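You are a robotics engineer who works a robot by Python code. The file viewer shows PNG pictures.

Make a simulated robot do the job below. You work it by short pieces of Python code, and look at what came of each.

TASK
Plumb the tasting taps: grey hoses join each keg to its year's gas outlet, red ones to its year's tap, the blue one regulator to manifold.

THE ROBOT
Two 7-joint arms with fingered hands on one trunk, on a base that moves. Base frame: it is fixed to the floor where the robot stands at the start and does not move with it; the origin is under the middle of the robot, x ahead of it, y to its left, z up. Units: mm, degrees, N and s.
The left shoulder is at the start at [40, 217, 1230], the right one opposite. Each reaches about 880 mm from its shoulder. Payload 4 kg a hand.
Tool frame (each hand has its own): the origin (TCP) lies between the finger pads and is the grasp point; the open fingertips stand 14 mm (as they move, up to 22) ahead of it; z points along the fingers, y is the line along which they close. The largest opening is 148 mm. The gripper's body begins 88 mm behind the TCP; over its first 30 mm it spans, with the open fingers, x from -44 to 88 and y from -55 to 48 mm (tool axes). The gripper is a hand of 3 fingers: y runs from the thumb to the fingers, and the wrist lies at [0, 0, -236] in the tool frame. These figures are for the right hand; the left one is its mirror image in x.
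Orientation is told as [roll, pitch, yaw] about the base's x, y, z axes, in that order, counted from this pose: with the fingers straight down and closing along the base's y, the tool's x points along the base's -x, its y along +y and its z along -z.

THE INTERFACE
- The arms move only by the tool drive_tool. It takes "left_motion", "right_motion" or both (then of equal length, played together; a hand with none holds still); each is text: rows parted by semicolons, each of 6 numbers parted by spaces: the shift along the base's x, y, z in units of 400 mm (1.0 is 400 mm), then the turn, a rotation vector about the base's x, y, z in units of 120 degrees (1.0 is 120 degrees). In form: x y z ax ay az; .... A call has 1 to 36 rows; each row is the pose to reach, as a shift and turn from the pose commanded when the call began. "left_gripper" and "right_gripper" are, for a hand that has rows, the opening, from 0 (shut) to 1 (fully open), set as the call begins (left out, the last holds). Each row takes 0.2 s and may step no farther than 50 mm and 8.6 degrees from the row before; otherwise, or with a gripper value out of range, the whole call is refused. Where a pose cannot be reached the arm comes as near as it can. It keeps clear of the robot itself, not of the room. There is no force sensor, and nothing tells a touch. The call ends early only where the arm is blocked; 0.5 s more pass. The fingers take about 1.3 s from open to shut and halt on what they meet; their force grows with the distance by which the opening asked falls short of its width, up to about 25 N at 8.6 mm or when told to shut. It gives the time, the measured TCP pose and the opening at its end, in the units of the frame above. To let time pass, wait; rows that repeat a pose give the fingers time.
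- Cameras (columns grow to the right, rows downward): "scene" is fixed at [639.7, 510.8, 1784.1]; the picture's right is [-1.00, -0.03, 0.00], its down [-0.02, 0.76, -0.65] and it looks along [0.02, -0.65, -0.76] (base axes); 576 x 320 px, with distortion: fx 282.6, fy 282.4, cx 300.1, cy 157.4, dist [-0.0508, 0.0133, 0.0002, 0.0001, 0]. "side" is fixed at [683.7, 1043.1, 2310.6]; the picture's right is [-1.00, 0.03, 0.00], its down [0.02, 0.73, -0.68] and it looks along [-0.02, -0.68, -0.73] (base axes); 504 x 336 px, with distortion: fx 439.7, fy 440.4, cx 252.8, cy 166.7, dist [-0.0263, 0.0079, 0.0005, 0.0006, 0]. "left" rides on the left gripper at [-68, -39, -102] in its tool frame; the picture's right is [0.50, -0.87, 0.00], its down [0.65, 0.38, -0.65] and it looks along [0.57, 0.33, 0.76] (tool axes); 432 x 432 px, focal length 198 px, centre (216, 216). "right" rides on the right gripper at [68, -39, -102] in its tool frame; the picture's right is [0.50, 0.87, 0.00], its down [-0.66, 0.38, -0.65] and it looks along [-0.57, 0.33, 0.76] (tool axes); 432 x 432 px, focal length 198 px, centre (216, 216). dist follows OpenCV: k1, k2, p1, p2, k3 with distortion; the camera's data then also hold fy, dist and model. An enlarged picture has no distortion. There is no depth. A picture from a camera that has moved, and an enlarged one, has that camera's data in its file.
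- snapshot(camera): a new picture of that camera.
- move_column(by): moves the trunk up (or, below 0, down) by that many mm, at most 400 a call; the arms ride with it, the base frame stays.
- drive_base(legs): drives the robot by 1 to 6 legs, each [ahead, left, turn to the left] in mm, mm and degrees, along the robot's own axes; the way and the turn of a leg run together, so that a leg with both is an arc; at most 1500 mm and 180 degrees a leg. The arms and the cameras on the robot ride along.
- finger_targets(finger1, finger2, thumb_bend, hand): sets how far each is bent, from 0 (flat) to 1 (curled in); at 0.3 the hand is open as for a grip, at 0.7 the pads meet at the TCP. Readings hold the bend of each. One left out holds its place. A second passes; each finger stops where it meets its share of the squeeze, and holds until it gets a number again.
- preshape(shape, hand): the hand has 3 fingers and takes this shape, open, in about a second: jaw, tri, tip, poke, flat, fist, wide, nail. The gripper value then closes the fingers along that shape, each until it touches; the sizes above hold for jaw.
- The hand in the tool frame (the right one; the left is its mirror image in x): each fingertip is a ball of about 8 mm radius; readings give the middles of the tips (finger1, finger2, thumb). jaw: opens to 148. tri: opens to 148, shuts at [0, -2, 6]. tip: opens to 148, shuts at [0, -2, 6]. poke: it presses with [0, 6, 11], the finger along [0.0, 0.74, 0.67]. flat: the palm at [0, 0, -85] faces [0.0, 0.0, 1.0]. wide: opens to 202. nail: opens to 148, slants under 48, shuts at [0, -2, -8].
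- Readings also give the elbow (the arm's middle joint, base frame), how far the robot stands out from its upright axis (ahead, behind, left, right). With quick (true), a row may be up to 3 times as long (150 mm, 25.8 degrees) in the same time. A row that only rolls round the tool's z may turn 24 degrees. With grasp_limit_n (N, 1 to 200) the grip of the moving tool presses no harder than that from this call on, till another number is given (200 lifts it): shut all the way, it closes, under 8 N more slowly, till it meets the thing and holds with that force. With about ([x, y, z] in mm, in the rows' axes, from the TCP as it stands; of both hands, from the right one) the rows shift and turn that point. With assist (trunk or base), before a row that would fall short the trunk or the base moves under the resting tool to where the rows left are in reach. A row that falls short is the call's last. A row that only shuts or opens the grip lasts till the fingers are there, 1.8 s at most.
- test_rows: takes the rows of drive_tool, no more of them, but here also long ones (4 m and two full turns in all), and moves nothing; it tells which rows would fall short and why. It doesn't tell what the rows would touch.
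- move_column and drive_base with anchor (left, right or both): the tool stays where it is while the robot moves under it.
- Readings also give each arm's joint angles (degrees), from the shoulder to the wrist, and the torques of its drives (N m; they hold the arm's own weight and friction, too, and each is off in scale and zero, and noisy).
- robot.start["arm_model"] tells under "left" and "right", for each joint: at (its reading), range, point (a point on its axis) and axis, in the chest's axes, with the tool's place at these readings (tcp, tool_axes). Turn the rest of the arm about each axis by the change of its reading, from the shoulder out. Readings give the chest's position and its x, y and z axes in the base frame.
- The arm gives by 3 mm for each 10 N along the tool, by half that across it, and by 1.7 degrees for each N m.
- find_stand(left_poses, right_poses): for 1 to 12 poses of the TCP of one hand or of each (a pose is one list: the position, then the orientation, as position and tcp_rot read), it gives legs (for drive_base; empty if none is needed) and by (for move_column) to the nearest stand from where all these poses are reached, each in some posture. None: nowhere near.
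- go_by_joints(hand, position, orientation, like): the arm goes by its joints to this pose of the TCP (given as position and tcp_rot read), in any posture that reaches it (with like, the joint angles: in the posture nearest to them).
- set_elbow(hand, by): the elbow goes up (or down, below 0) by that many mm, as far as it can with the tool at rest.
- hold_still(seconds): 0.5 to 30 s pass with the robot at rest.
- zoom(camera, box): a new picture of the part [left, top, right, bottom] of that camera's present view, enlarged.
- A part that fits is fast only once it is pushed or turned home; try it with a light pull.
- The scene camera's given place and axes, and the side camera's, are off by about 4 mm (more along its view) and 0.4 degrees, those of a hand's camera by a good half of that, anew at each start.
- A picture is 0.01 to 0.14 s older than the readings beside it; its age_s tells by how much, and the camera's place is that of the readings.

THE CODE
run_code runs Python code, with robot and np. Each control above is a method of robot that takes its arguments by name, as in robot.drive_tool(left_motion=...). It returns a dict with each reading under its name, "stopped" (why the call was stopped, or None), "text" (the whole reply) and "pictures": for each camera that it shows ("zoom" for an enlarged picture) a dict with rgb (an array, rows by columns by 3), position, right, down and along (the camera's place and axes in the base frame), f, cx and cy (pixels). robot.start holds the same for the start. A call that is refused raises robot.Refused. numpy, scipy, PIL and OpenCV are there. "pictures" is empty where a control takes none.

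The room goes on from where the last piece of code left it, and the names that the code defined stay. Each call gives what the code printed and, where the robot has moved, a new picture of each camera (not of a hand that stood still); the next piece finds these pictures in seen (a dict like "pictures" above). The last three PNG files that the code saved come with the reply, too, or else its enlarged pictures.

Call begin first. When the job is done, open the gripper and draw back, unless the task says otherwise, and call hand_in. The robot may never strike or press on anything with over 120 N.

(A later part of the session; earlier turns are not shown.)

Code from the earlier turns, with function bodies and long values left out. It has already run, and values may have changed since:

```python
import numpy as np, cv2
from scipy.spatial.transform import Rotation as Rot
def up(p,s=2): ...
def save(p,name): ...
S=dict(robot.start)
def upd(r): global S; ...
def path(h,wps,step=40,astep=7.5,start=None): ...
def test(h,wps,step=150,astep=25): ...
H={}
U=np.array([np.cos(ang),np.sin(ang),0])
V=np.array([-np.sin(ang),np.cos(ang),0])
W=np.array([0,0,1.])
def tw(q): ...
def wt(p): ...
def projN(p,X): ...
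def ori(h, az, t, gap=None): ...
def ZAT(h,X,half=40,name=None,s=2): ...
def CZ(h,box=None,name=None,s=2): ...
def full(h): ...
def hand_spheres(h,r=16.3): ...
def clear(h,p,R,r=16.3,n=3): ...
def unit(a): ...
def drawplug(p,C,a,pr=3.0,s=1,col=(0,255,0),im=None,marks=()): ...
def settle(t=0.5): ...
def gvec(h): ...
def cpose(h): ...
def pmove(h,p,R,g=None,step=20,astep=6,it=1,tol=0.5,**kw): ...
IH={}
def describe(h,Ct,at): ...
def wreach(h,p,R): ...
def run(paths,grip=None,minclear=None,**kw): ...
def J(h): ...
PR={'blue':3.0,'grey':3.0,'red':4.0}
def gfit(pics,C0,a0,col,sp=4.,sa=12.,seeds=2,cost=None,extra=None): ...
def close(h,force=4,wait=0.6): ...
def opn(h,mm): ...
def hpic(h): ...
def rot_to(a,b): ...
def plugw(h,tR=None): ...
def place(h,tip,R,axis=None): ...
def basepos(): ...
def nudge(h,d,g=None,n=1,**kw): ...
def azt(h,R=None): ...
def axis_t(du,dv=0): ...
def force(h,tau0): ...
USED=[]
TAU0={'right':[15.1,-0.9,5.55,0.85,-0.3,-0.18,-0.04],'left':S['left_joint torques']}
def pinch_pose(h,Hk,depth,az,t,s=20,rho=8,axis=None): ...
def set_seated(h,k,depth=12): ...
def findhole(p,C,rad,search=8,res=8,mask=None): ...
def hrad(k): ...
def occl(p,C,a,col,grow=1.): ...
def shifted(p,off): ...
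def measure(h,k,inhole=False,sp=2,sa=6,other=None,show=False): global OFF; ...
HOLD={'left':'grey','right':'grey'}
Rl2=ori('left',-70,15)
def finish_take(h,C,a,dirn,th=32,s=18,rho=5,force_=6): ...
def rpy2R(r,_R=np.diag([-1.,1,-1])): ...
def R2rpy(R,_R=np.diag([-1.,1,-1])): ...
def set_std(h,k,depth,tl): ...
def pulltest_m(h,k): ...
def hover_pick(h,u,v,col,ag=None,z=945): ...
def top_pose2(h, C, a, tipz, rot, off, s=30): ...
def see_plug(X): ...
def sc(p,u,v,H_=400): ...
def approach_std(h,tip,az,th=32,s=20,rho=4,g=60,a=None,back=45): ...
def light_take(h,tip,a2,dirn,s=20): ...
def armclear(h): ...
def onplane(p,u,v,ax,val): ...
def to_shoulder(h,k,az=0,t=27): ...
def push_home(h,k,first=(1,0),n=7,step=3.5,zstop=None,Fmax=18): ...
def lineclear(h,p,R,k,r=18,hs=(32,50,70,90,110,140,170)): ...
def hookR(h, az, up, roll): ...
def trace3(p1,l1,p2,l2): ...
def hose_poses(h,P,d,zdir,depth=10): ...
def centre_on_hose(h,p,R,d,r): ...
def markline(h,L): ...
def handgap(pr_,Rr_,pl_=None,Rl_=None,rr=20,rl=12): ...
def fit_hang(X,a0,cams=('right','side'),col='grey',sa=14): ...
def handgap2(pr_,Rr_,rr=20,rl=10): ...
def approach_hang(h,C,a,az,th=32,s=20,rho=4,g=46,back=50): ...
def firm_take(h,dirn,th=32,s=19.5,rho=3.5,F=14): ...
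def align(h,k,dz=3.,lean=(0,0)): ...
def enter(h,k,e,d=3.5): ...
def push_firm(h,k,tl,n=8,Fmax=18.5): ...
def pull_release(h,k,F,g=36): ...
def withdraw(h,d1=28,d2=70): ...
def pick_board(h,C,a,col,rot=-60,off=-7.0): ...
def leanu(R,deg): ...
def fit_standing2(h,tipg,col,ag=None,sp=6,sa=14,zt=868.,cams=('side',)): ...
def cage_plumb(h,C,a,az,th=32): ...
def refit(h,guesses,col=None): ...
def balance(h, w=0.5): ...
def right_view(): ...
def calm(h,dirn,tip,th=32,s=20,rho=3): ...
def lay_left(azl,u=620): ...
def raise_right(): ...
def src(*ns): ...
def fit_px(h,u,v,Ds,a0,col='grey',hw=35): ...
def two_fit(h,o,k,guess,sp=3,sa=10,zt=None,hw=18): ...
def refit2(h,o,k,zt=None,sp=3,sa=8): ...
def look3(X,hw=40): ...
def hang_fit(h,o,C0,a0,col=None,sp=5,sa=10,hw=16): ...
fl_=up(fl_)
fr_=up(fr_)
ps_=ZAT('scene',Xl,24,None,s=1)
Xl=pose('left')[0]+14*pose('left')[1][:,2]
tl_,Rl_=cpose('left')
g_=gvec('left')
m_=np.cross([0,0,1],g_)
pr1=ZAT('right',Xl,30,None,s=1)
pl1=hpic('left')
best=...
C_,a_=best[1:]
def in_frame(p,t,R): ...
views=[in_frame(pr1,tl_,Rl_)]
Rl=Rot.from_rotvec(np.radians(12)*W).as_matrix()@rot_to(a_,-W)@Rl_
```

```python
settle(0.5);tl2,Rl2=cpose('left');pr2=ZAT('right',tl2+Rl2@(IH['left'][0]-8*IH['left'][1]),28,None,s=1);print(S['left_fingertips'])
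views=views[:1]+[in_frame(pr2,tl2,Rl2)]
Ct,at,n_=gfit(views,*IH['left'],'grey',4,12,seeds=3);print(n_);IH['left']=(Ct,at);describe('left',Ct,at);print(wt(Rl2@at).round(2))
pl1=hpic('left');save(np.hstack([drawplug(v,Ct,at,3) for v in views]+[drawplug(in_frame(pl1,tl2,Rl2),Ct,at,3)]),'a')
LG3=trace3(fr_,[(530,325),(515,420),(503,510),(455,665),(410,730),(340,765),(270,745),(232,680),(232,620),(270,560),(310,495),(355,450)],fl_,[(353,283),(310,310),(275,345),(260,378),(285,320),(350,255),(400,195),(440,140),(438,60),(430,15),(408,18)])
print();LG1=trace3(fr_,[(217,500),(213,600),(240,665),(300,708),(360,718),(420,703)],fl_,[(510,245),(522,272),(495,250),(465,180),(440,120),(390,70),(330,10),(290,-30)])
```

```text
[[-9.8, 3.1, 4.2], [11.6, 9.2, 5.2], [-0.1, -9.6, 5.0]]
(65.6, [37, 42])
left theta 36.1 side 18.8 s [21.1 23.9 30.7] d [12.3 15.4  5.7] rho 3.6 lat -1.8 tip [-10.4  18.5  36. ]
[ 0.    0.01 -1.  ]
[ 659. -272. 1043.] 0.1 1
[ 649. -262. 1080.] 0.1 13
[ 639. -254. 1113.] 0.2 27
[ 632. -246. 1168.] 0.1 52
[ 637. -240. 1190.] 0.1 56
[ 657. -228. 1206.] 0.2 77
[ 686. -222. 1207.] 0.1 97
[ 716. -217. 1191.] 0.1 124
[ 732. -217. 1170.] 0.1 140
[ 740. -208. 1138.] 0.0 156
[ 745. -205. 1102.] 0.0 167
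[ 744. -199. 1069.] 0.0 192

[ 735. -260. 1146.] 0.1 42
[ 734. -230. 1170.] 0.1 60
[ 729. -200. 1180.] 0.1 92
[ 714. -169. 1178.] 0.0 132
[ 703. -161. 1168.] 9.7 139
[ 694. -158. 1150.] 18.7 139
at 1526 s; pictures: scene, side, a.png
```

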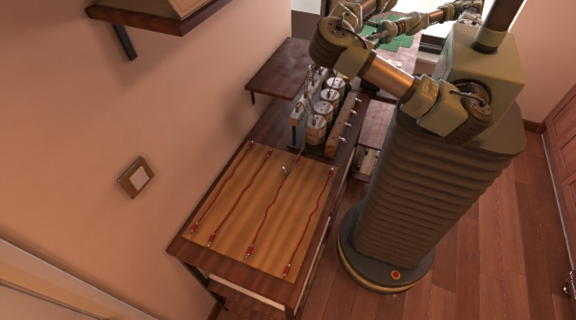

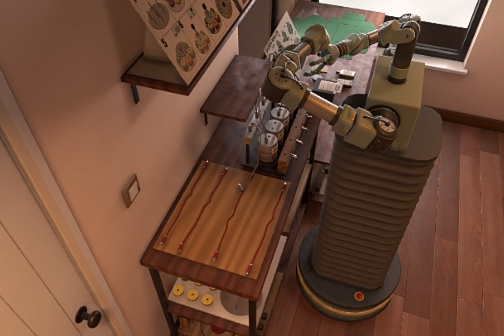

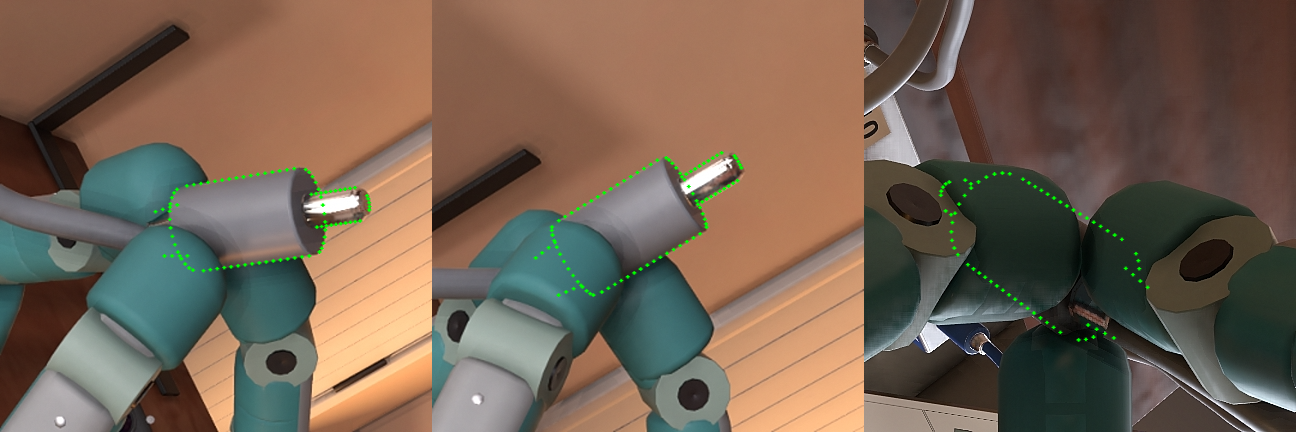

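```python
def dens(L,step=8):
    L=np.array(L);out=[]
    for a,b in zip(L[:-1],L[1:]):
        n=max(1,int(np.linalg.norm(b-a)/step));out+=[a+(b-a)*i/n for i in range(n)]
    return np.array(out+[L[-1]])
HOSES={'G3':dens(LG3),'G1':dens([tw([741,-291,1073])]+list(LG1[:4])+[tw([692,-132,1150]),tw([670,-100,1092]),tw([661,-83,1048]),tw([661,-83,1010])])}
def hoseclear(h,p,R,r=16):
    sp=hand_spheres(h,r);Q=sp[:,:3]@R.T+p;out={}
    for k_,L in HOSES.items():out[k_]=int(round((np.linalg.norm(Q[:,None]-L[None],axis=2)-sp[:,3][:,None]).min()-3))
    return out
r=upd(robot.drive_base(legs=[[0,80,0]],anchor='both'));print(r['stopped'],basepos(),wt(cpose('left')[0]).round(),wt(cpose('right')[0]).round(),J('left'),J('right'),S['left_fingertips'])
Rl=cpose('left')[1];k='K1g';pK,_=place('left',H[k]+W*12,Rl)
for q in [tw([625,-175,1285]),tw([605,-168,1235]),tw([605,-168,1130]),pK+W*20,pK,pK-W*24]:print(wt(q).round(),hoseclear('left',q,Rl),clear('left',q,Rl,n=2),round(wreach('left',q,Rl)),round(np.linalg.norm(q-H['M3']-W*38)))
```

```text
None (array([186.73813886, -46.45500506]), -19.5) [ 660. -216. 1302.] [ 576. -373. 1244.] [110, -7, -81, 98, -149, 116, 81] [89, 108, -103, 132, -5, 24, -49] [[-9.8, 3.1, 4.2], [11.6, 9.2, 5.2], [-0.1, -9.6, 5.0]]
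[ 625. -175. 1285.] {'G3': 78, 'G1': 121} [('shelf', 213.3), ('upshelf', 215.0)] 418 320
[ 605. -168. 1235.] {'G3': 61, 'G1': 100} [('shelf', 188.4), ('keg1', 205.1)] 387 303
[ 605. -168. 1130.] {'G3': 56, 'G1': 61} [('keg1', 102.1), ('keg0', 105.1)] 379 263
[ 654. -176. 1083.] {'G3': 29, 'G1': 21} [('keg1', 51.2), ('keg0', 55.1)] 422 227
[ 654. -176. 1063.] {'G3': 34, 'G1': 26} [('keg1', 31.2), ('keg0', 36.6)] 425 227
[ 654. -176. 1039.] {'G3': 42, 'G1': 34} [('keg1', 7.2), ('keg0', 16.3)] 431 229
at 1528 s; pictures: scene, side
```

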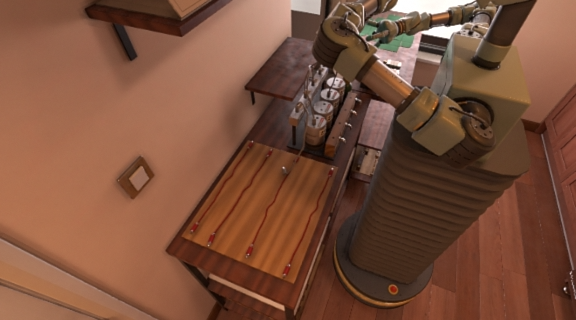

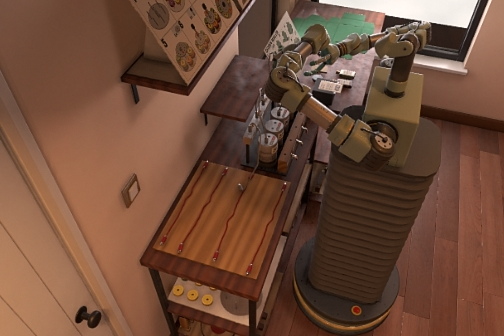

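```python
pr,Rr=tw([535,-345,1160]),ori('right',62,60);print(test('right',[(pr,Rr)]),clear('right',pr,Rr,r=30),[handgap(pr,Rr,q,Rl,30,16) for q in (tw([605,-168,1235]),tw([605,-168,1130]),pK)])
run({'right':path('right',[(pr,Rr)],20,5)},grip={'right':50/148})
run({'left':path('left',[(tw([630,-190,1280]),None),(tw([610,-175,1232]),None),(tw([608,-170,1135]),None)],12,5)});settle(0.5)
print(S['left_fingertips']);save(up(full('right')),'a')
```

```text
every row is in reach
right fingertips at the last pose, as now bent (base frame): [[369.0, -521.0, 1111.0], [367.0, -461.0, 1180.0], [428.0, -529.0, 1180.0]] [('card', 141.9), ('keg3', 143.8), ('keg2', 150.2)] [136, 105, 115]
[[-9.8, 3.1, 4.2], [11.6, 9.2, 5.2], [0.4, -9.6, 6.1]]
at 1535 s; pictures: scene, right, left, side, a.png
```

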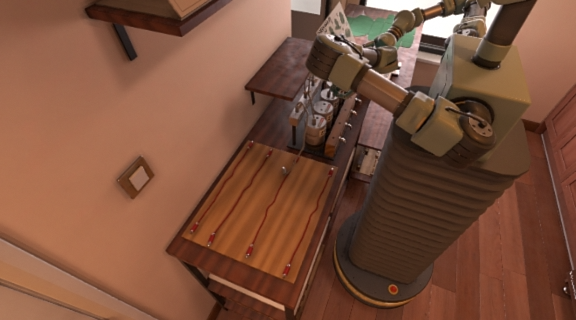

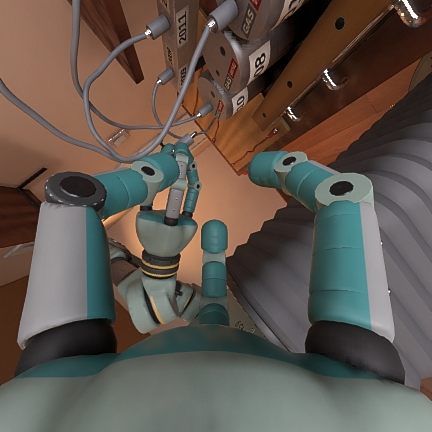

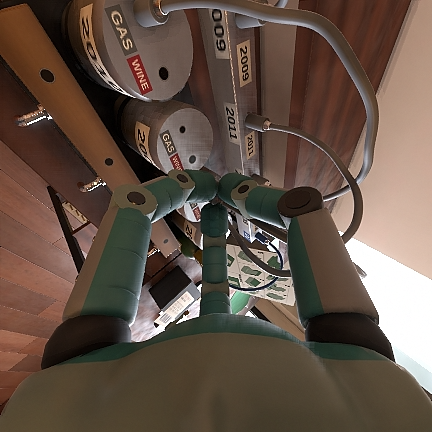

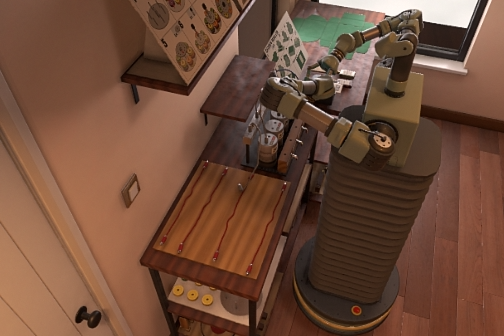

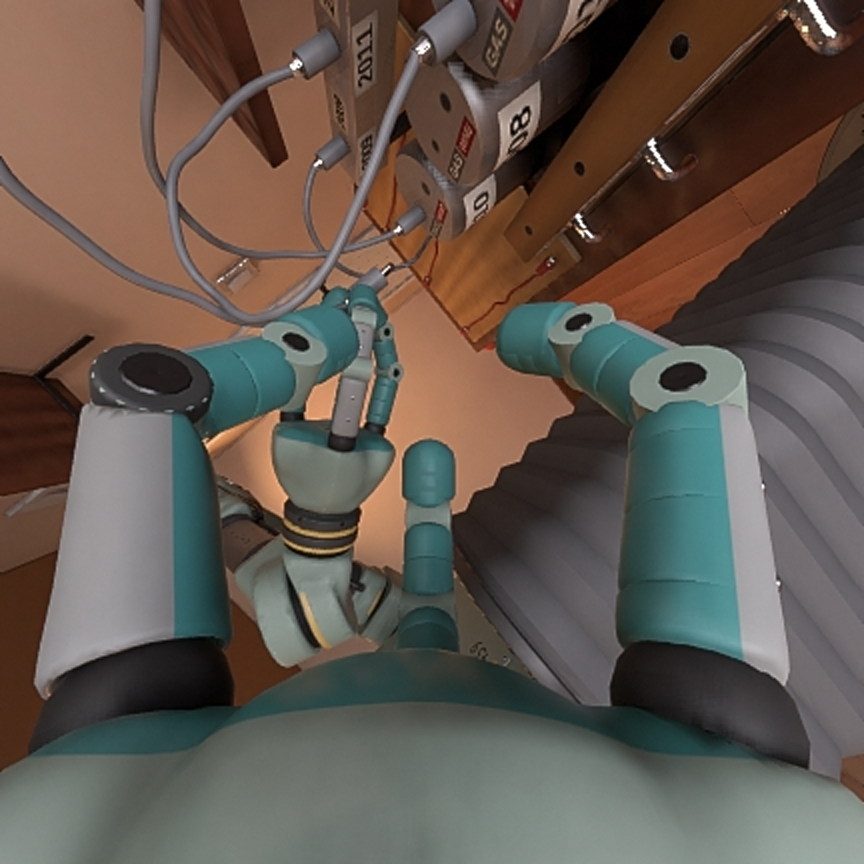

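```python
h='left';run({h:path(h,[(pK+tw([-15,0,25]),None),(pK+W*4,None)],10,5)});settle(0.5);TAU0[h]=S[h+'_joint torques'];print(S['left_fingertips'])
X=H[k]+W*20
pr_=up(ZAT('right',X,24,None,s=1));ps_=ZAT('scene',X,10,None,s=1);pd_=ZAT('side',X,10,None,s=1)
tip,a1=plugw(h,cpose(h));C_=tip-12*a1
save(drawplug(pr_,C_,a1,3),'a');save(np.hstack([cv2.resize(drawplug(p,C_,a1,3),(p['rgb'].shape[1]*450//p['rgb'].shape[0],450)) for p in (ps_,pd_)]),'b');save(drawplug(hpic(h),C_,a1,3),'c')
```

```text
[[-9.2, 2.5, 4.2], [12.1, 8.0, 6.1], [0.4, -9.6, 6.1]]
at 1537 s; pictures: scene, left, side, a.png, b.png, c.png
```

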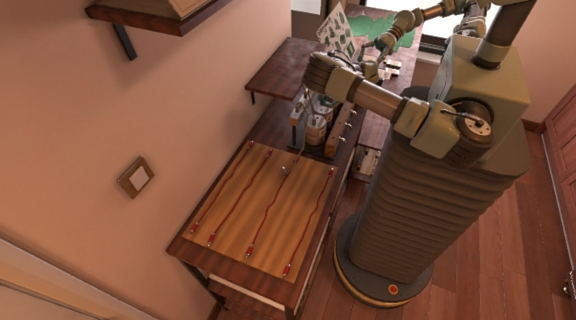

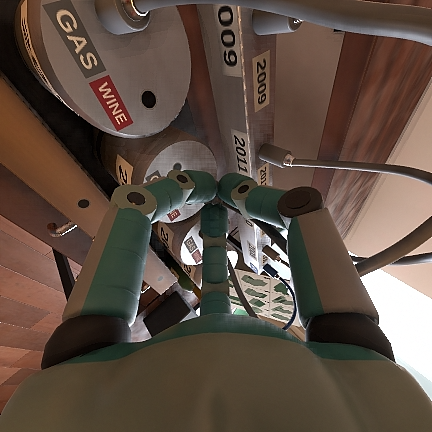

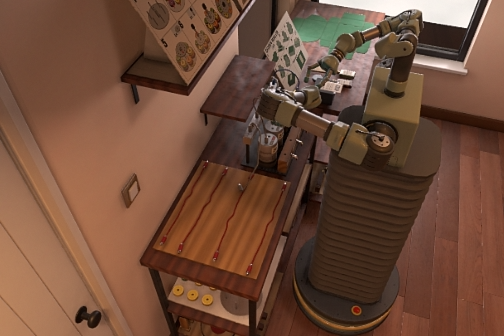

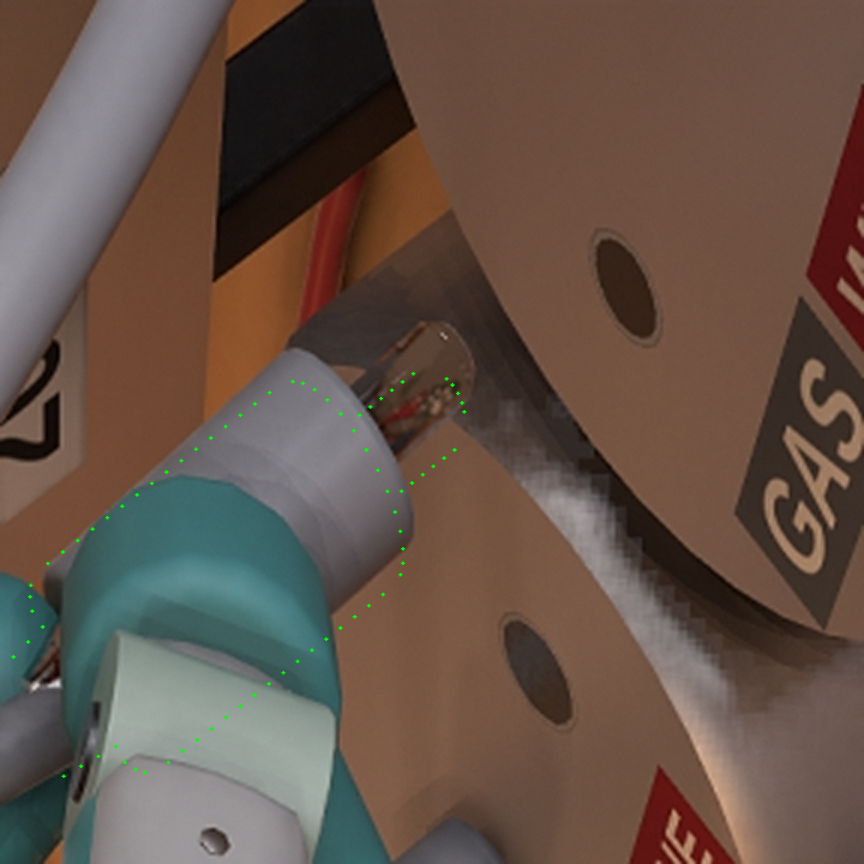

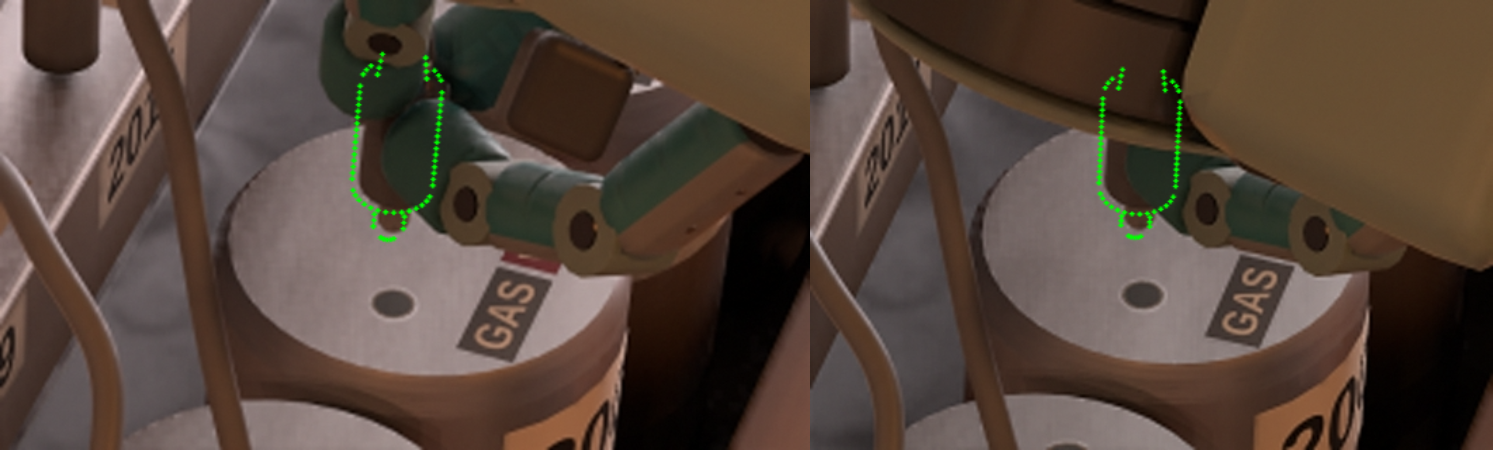

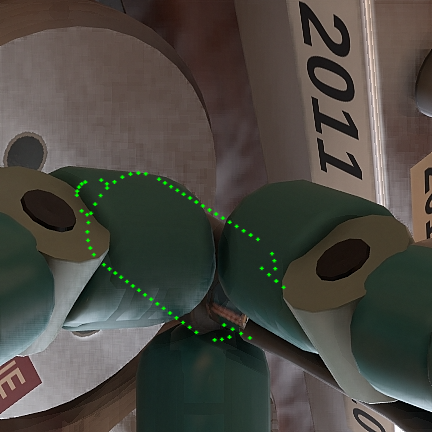

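```python
CO={}
def rel_fit(h,k,cams,inhole=False,sp=3,sa=8,ref=True):
    t,R=cpose(h);Ct,at=IH[h];C0,a0=t+R@Ct,R@at;col=HOLD[h];pics=[]
    for c in cams:
        p=ZAT(c,H[k]+W*16,{'scene':9,'side':9}.get(c,24),None,s=1)
        if ref:
            Xh,sc_,_=findhole(p,H[k],hrad(k),5,res=6,mask=occl(p,C0,a0,col,1.2))
            if sc_>.8:CO[c]=Xh-H[k]
            print(c,wt(Xh-H[k]).round(1),round(sc_,2),end='; ')
        pics.append(shifted(p,CO.get(c,np.zeros(3))))
    cost=extra=None;Hk=H[k]
    if inhole:cost=lambda C,a:(np.cross(Hk-C,a)**2).sum(1)/0.5**2*.7;extra=lambda C,a:np.cross(Hk-C,a)/0.15
    C,a,n=gfit(pics,C0,a0,col,sp,sa,cost=cost,extra=extra);IH[h]=(R.T@(C-t),R.T@a);e=wt(C+12*a-Hk);aw=wt(a);tl=np.degrees(np.arctan2(aw[:2],-aw[2]))
    print('\nt %.0f'%S['t'],n,'tip-hole',e.round(1),'tilt',tl.round(1),'tcp',wt(t).round(1),'F',force(h,TAU0[h]));describe(h,*IH[h])
    ims=[];ph=np.linspace(0,2*np.pi,24)[:-1]
    for q in pics:
        im=drawplug(q,C,a,PR[col])
        for u in projN(q,Hk+hrad(k)*(np.cos(ph)[:,None]*U+np.sin(ph)[:,None]*V)):cv2.circle(im,(int(u[0]*8),int(u[1]*8)),8,(255,0,255),-1,cv2.LINE_AA,3)
        ims.append(cv2.resize(im,(im.shape[1]*432//im.shape[0],432)))
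    return e,tl,np.hstack(ims)
e,tl,im=rel_fit(h,k,('right','scene'));save(im,'a')
```

```text
right [0.  0.8 0. ] 0.96; scene [-0.7  0.3  0. ] 0.91; 
t 1538 (48.2, [42, 22]) tip-hole [ 2.5 -4.2 16.4] tilt [ 2.4 -4. ] tcp [ 655.7 -175.1 1068.6] F [0. 0. 0.]
left theta 31.2 side 20.8 s [23.8 24.5 31.3] d [13.2 12.7  7.4] rho 4.3 lat -0.1 tip [-6.  19.8 38.1]
at 1537 s; pictures: a.png
```

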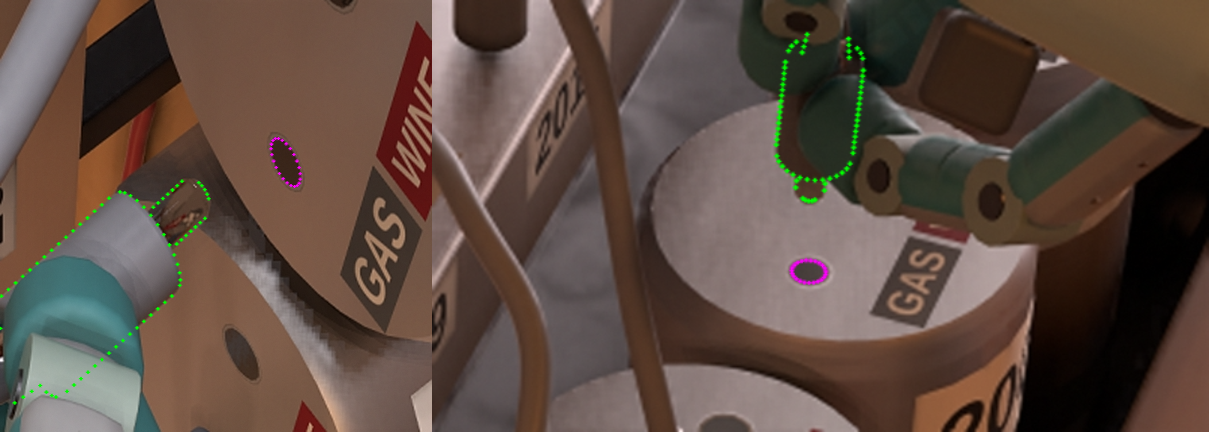

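```python
t_,R_=cpose(h);p_,Rn=place(h,H[k]+W*3.5,R_,axis_t(0,0));pmove(h,p_,Rn,step=6,astep=3,it=0);print(clear(h,p_-W*15,Rn,r=11,n=1))
e,tl,im=rel_fit(h,k,('right','scene'),sp=2,sa=6,ref=False);save(im,'a');print(S['left_fingertips'])
```

```text
[('keg1', 12.7)]

t 1538 (44.0, [42, 21]) tip-hole [ 0.6 -0.2  3.5] tilt [0.  0.1] tcp [ 655.4 -174.4 1056.7] F [0.1 1.  0.7]
left theta 31.1 side 20.6 s [24.2 24.9 31.7] d [13.  13.1  7.1] rho 4.2 lat -0.4 tip [-6.5 19.7 38.5]
[[-9.2, 2.5, 4.2], [12.1, 8.0, 6.1], [0.4, -9.6, 6.1]]
at 1538 s; pictures: scene, left, side, a.png
```

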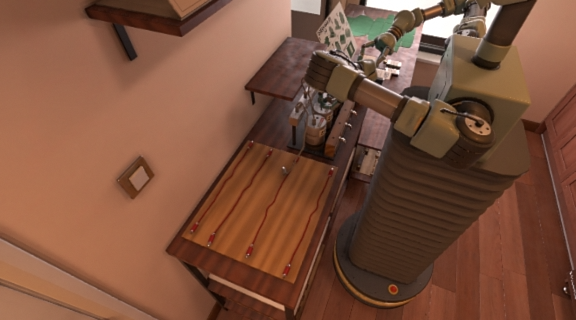

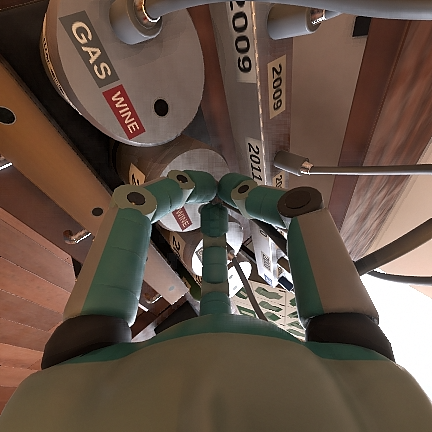

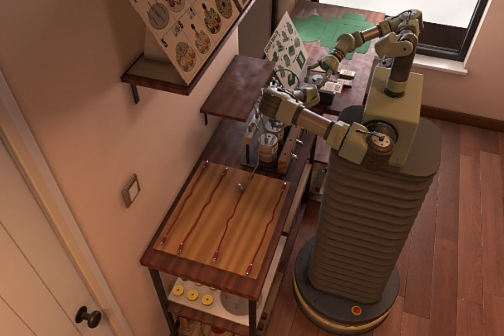

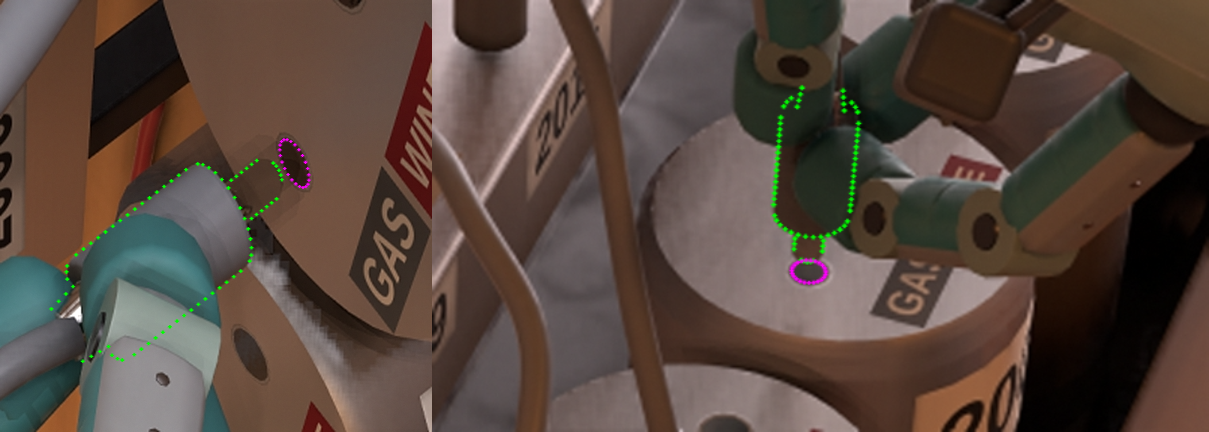

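```python
nudge(h,tw([-e[0],-e[1],0]));TAU0[h]=S[h+'_joint torques'];nudge(h,tw([0,0,-e[2]-4.2]),n=3)
e,tl,im1=rel_fit(h,k,('right','scene'),sp=2,sa=6,ref=False);ims=[im1]
if e[2]<-2.8 and np.hypot(*e[:2])<1.5:
    nudge(h,tw([0.3*tl[0],0.3*tl[1],-3.5]));e,tl,im2=rel_fit(h,k,('right','scene'),True,sp=2,sa=6,ref=False);ims.append(im2)
save(np.vstack(ims),'a');print(S['left_fingertips'])
```

```text
t 1540 (38.7, [41, 23]) tip-hole [-0.1 -0.2 -2.7] tilt [0.8 0.2] tcp [ 653.2 -173.3 1051.3] F [-0.5  1.   3.1]
left theta 30.5 side 20.1 s [25.1 25.7 32.4] d [14.6 12.7  7.4] rho 6.0 lat -0.5 tip [-5.2 19.2 40.2]
[[-9.2, 2.5, 4.2], [12.1, 8.0, 6.1], [0.4, -9.6, 6.1]]
at 1540 s; pictures: scene, left, side, a.png
```

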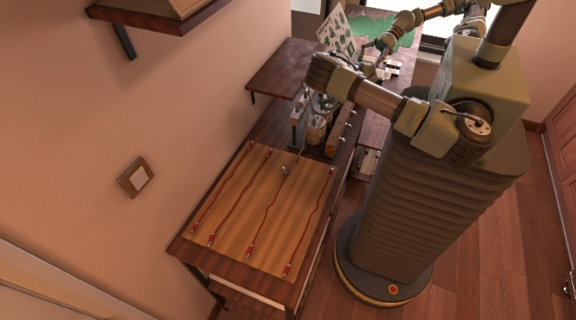

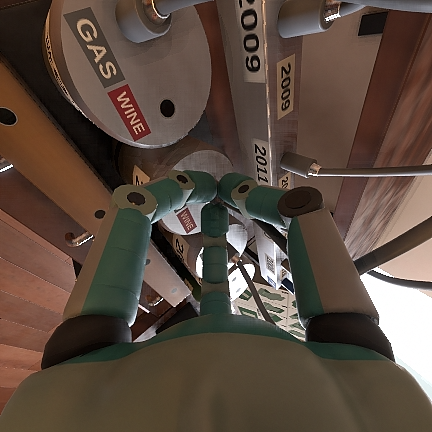

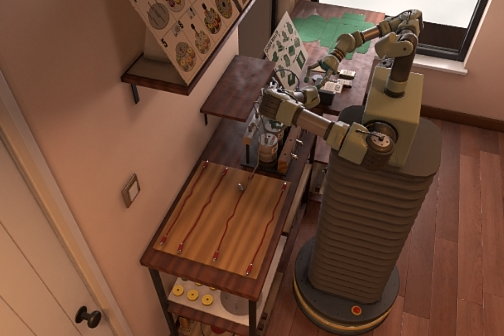

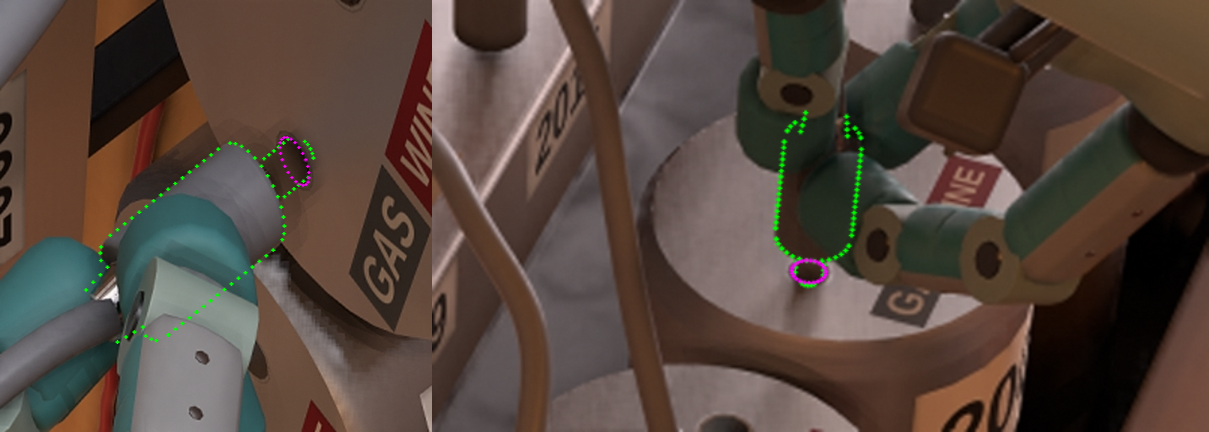

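```python
ims=[]
for i in range(4):
    nudge(h,tw([0.3*tl[0],0.3*tl[1],-3.5]));e,tl,im=rel_fit(h,k,('right','scene'),True,sp=2,sa=6,ref=False);ims.append(im);F_=force(h,TAU0[h])[2]
    if F_>17 or abs(tl).max()>7 or e[2]<-11.3:break
save(np.vstack(ims[-2:]),'a');print(S['left_fingertips'])
```

```text
t 1540 (34.3, [35, 24]) tip-hole [-0.  -0.  -4.4] tilt [-0.   0.6] tcp [ 652.7 -174.4 1047.3] F [-1.2  1.7  6. ]
left theta 31.7 side 20.3 s [22.7 23.5 30.2] d [14.4 14.2  5.9] rho 6.3 lat -2.2 tip [-5.9 17.2 38.6]

t 1541 (34.0, [33, 15]) tip-hole [ 0.1  0.1 -6.6] tilt [0.1 1.7] tcp [ 654.1 -174.3 1047.2] F [-1.1  1.8  7.4]
left theta 32.3 side 19.4 s [24.5 25.7 32.7] d [14.  12.8  8.3] rho 5.6 lat -0.4 tip [-6.7 19.4 39.3]

t 1541 (32.6, [31, 13]) tip-hole [-0.  -0.2 -8. ] tilt [-1.3 -0.5] tcp [ 653.9 -173.8 1044.5] F [-1.   2.  12.6]
left theta 32.1 side 22.2 s [23.7 24.4 31.9] d [14.7 12.8  6.9] rho 6.0 lat -1.9 tip [-5.6 19.1 38.5]

t 1542 (32.1, [28, 12]) tip-hole [ -0.3  -0.6 -11.8] tilt [-1.8 -2.7] tcp [ 653.3 -173.2 1040.7] F [0.1 1.1 9.8]
left theta 31.0 side 24.1 s [24.  25.  32.2] d [14.8 14.2  7.1] rho 6.1 lat -3.0 tip [-4.7 19.  38.8]
[[-9.2, 3.1, 3.5], [11.5, 7.2, 4.6], [-0.3, -11.8, 6.6]]
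at 1542 s; pictures: scene, left, side, a.png
```

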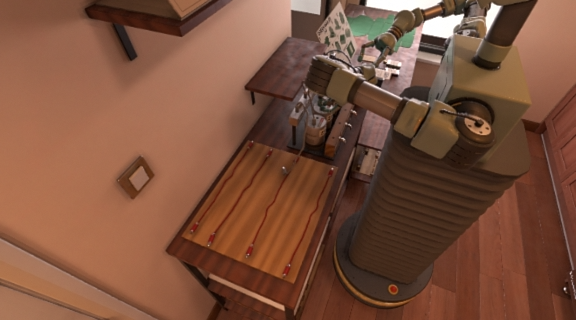

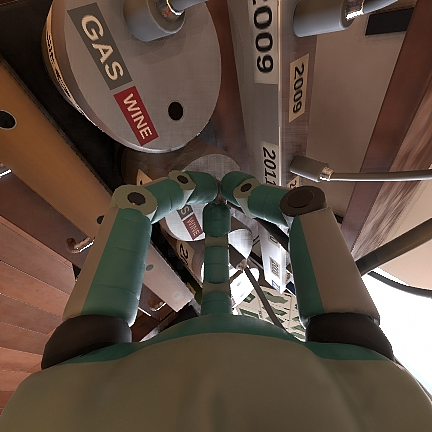

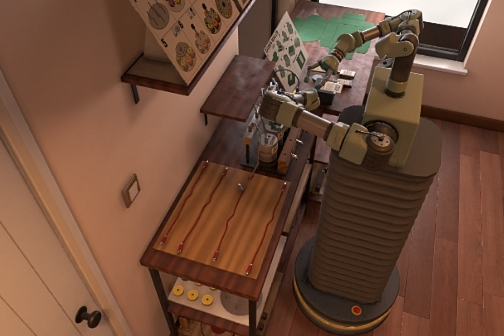

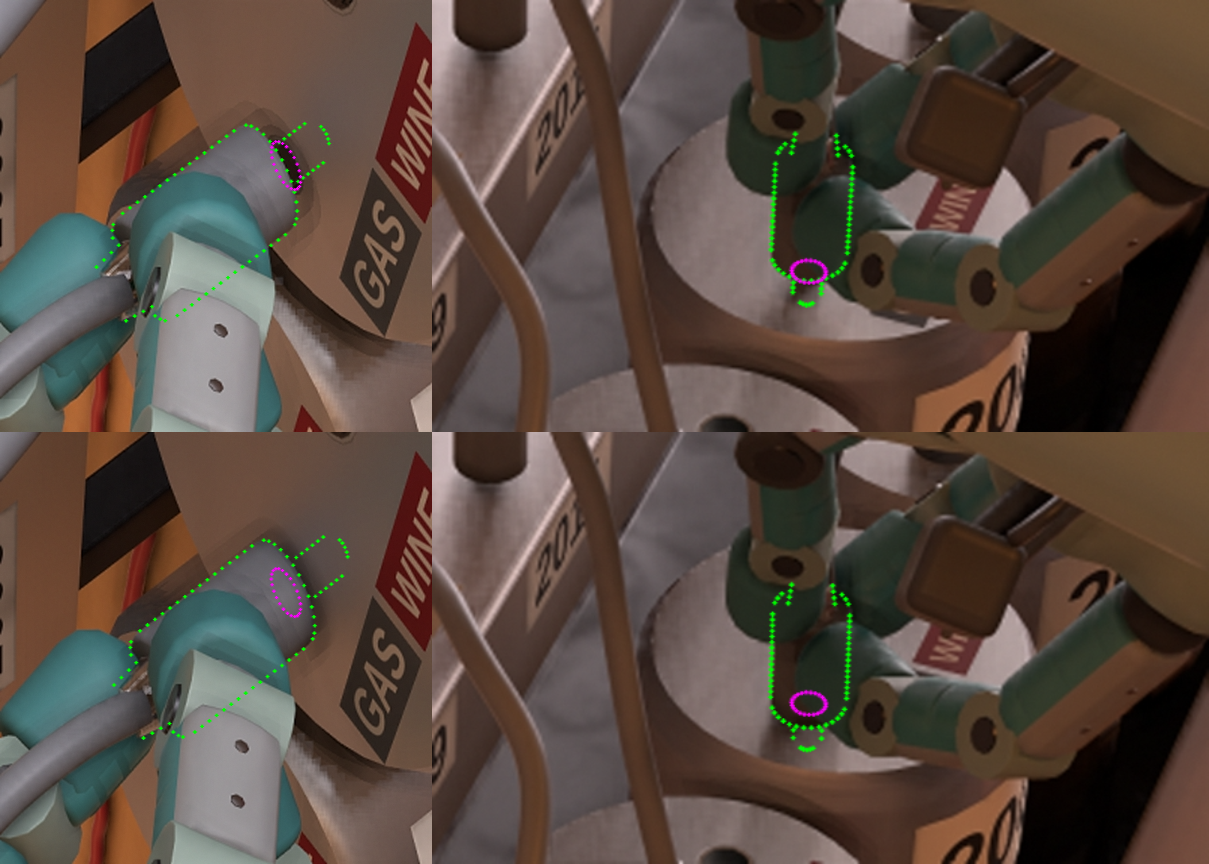

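```python
nudge(h,tw([-0.4,-0.6,-3]));e,tl,im1=rel_fit(h,k,('right','scene'),True,sp=2,sa=5,ref=False);F_=force(h,TAU0[h])[2]
nudge(h,[0,0,F_*0.45],n=2);opn(h,30)
Rn=ori(h,-45,24);pp_,Rp=pinch_pose(h,H[k],12,-45,24,s=19.5,rho=3);print(wt(pp_),clear(h,pp_,Rp,r=23,n=2),hoseclear(h,pp_,Rp,23))
pmove(h,pp_,Rp,step=5,astep=4,it=0);set_seated(h,k);e,tl,im2=measure(h,k,True,sp=2,sa=4)
save(im1,'a');save(im2,'b')
```

```text
t 1542 (29.5, [29, 16]) tip-hole [ -0.1  -0.5 -12.5] tilt [-1.2 -1.6] tcp [ 652.8 -173.6 1039.5] F [-0.6  2.2 13.8]
left theta 31.4 side 22.9 s [23.3 24.6 31.4] d [15.2 14.1  7.3] rho 6.6 lat -2.9 tip [-4.9 18.1 38.6]
[ 657.26362067 -173.67288168 1033.77838995] [('keg1', 0.4), ('keg0', 10.4)] {'G3': 39, 'G1': 7}
t 1546 (38.3, [48]) tip-hole [ -0.1   0.8 -13. ] tilt [-0.5  3.8] off [ 1.   0.3 -0. ] 1 False tcp [ 658.  -173.2 1032.4] F [ 2.2  0.  -3.6]
left theta 27.0 side -2.3 s [ 6.6 23.6 22.4] d [24.7 19.5 22.2] rho 3.9 lat 1.6 tip [-8.8  5.5 34.1]
at 1546 s; pictures: scene, left, side, a.png, b.png
```

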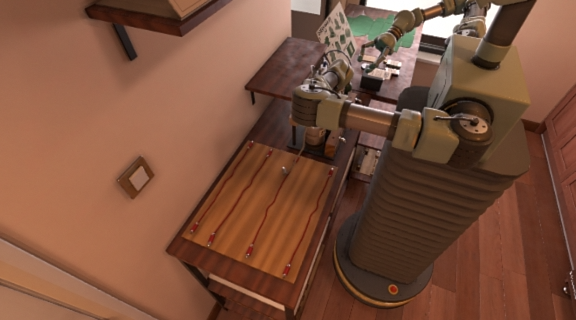

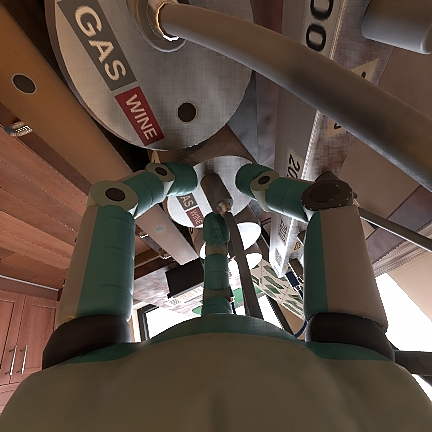

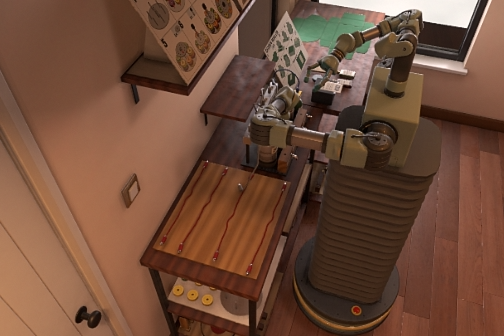

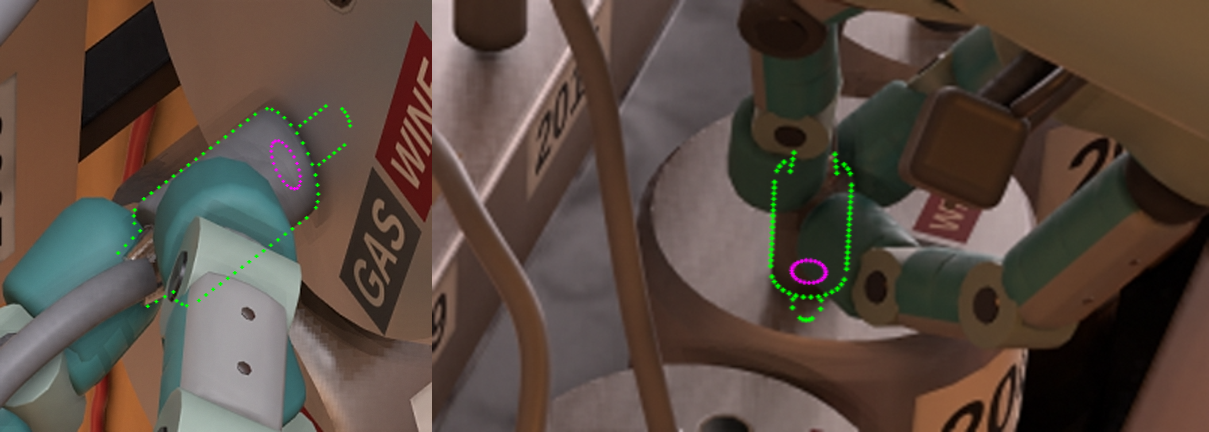

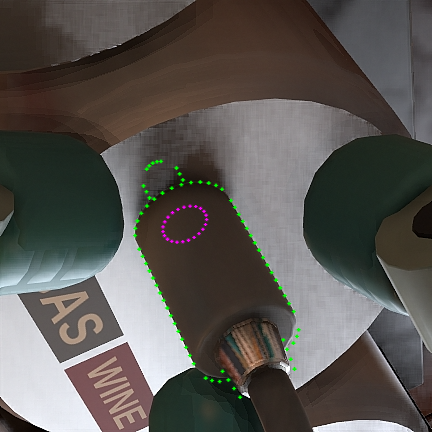

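```python
nudge(h,[0,0,1.5]);close(h,12,0);TAU0[h]=S[h+'_joint torques'];z0=cpose(h)[0][2]
for i in range(3):
    nudge(h,[0,0,2.5]);Fz=force(h,TAU0[h])[2];print('pull',round(cpose(h)[0][2]-z0,1),Fz)
    if Fz<-6:break
nudge(h,[0,0,min(0,Fz*0.5)]);opn(h,36);set_seated(h,k);e,tl,im=measure(h,k,True,sp=2,sa=4);USED.append(k)
t_,R_=cpose(h);wps=[(t_+tw([-20,18,12]),None),(t_+tw([-55,35,50]),None),(t_+tw([-90,50,110]),None)]
print([hoseclear(h,p,R_,26) for p,_ in wps])
run({h:path(h,wps,14,5)});settle(0.5);save(im,'a');save(up(full('right')),'b');save(up(CZ('scene',[285,50,375,140],None,s=1)),'c')
```

```text
gap 13.2 [[-11.0, 5.7, 4.6], [13.6, 8.6, 5.2], [-0.1, -13.7, 6.2]]
pull -0.8 -5.3
pull 2.1 -9.2
t 1552 (42.3, [51]) tip-hole [  0.1  -0.2 -11.7] tilt [ 0.1 -0.3] off [-0.3  0.5 -0.3] 1 False tcp [ 658.  -174.7 1034.8] F [-1.  -0.7  1.8]
left theta 23.7 side 0.2 s [ 8.9 23.6 24.6] d [25.6 25.1 24. ] rho 1.6 lat -0.2 tip [-9.6  5.5 35. ]
[{'G3': 57, 'G1': 6}, {'G3': 81, 'G1': 28}, {'G3': 106, 'G1': 78}]
at 1556 s; pictures: scene, left, side, a.png, b.png, c.png
```

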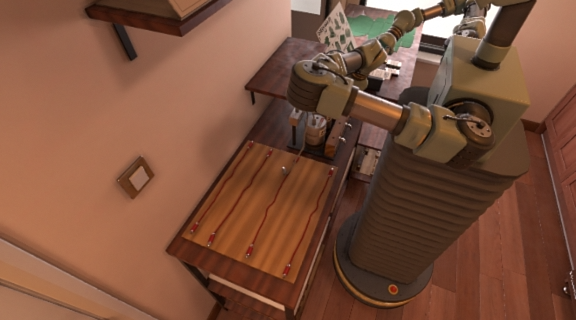

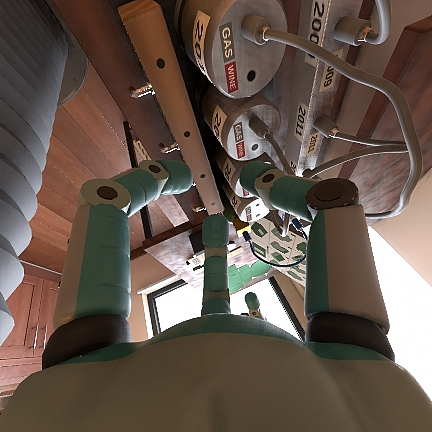

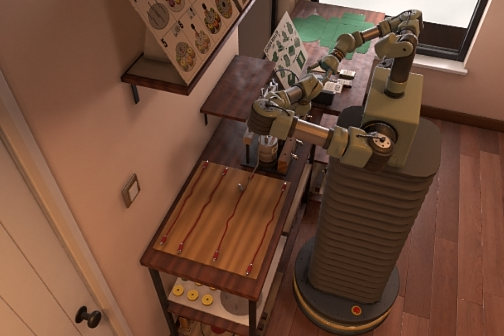

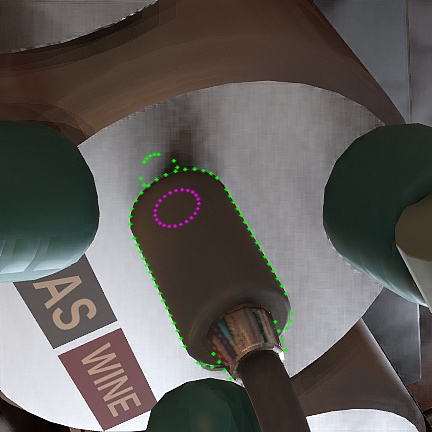

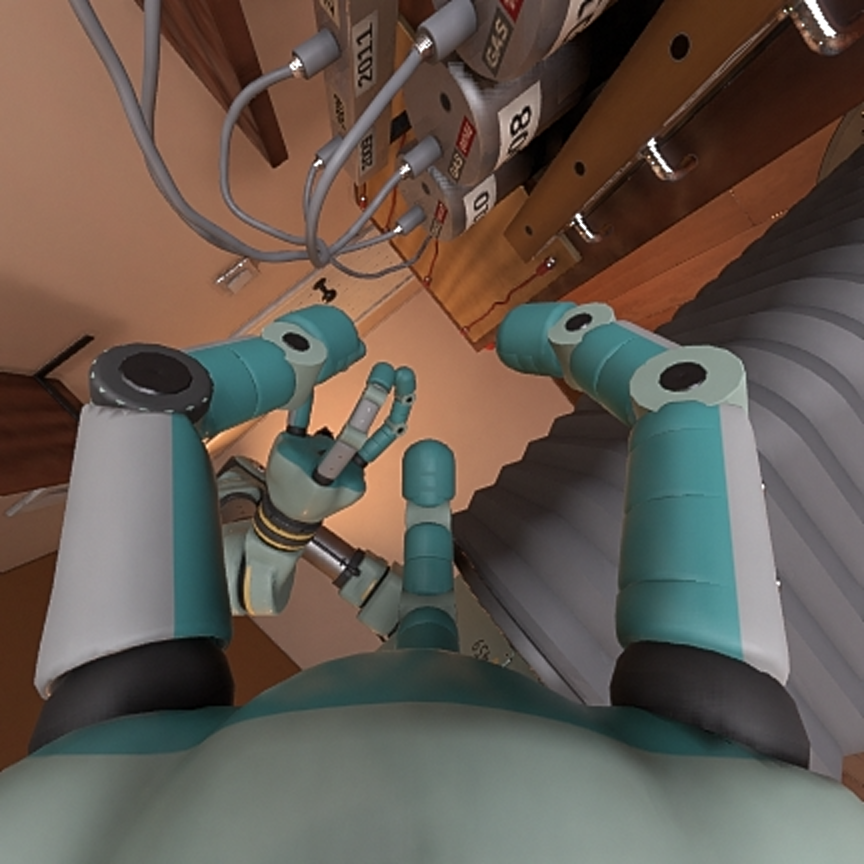

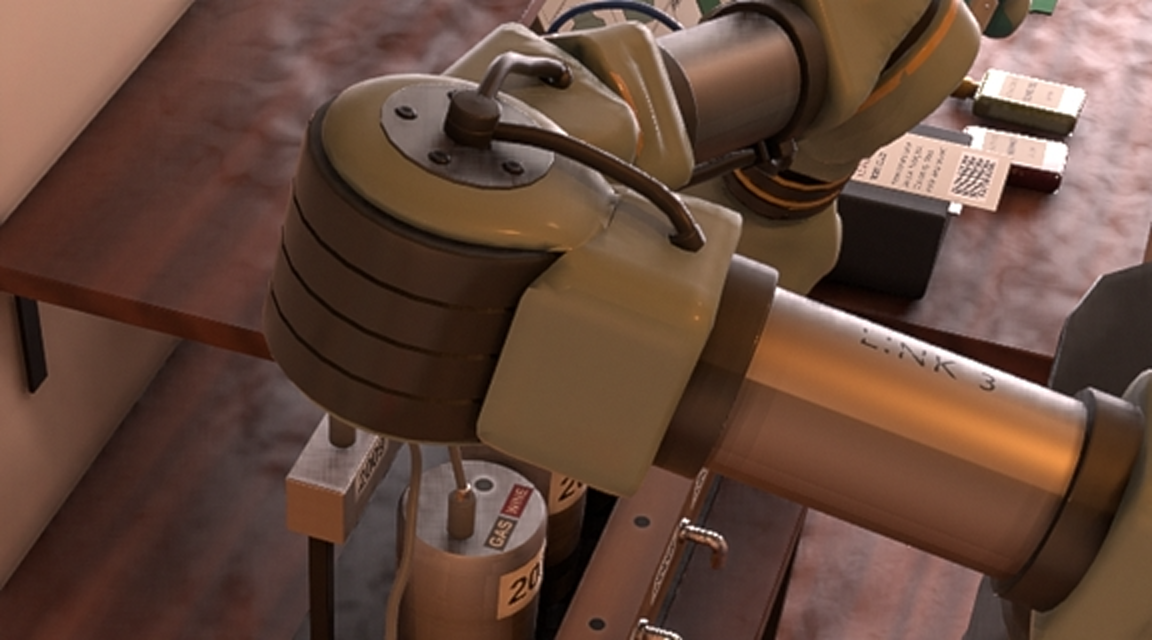

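```python
wps=[(tw([560,-20,1180]),ori('left',-60,25)),(tw([600,200,1100]),ori('left',-75,35))]
print(test('left',wps));run({'left':path('left',wps,30,6)},grip={'left':70/148});settle(0.5)
fl_=up(full('left'));save(fl_,'a');ps_=up(CZ('scene',[255,55,375,190],None,s=1));save(ps_,'b');pd_=up(CZ('side',[215,70,320,205],None,s=1));save(pd_,'c')
```

```text
every row is in reach
left fingertips at the last pose, as now bent (base frame): [[634.0, -1.0, 1079.0], [608.0, -30.0, 1101.0], [653.0, -35.0, 1101.0]]
at 1559 s; pictures: scene, left, side, a.png, b.png, c.png
```

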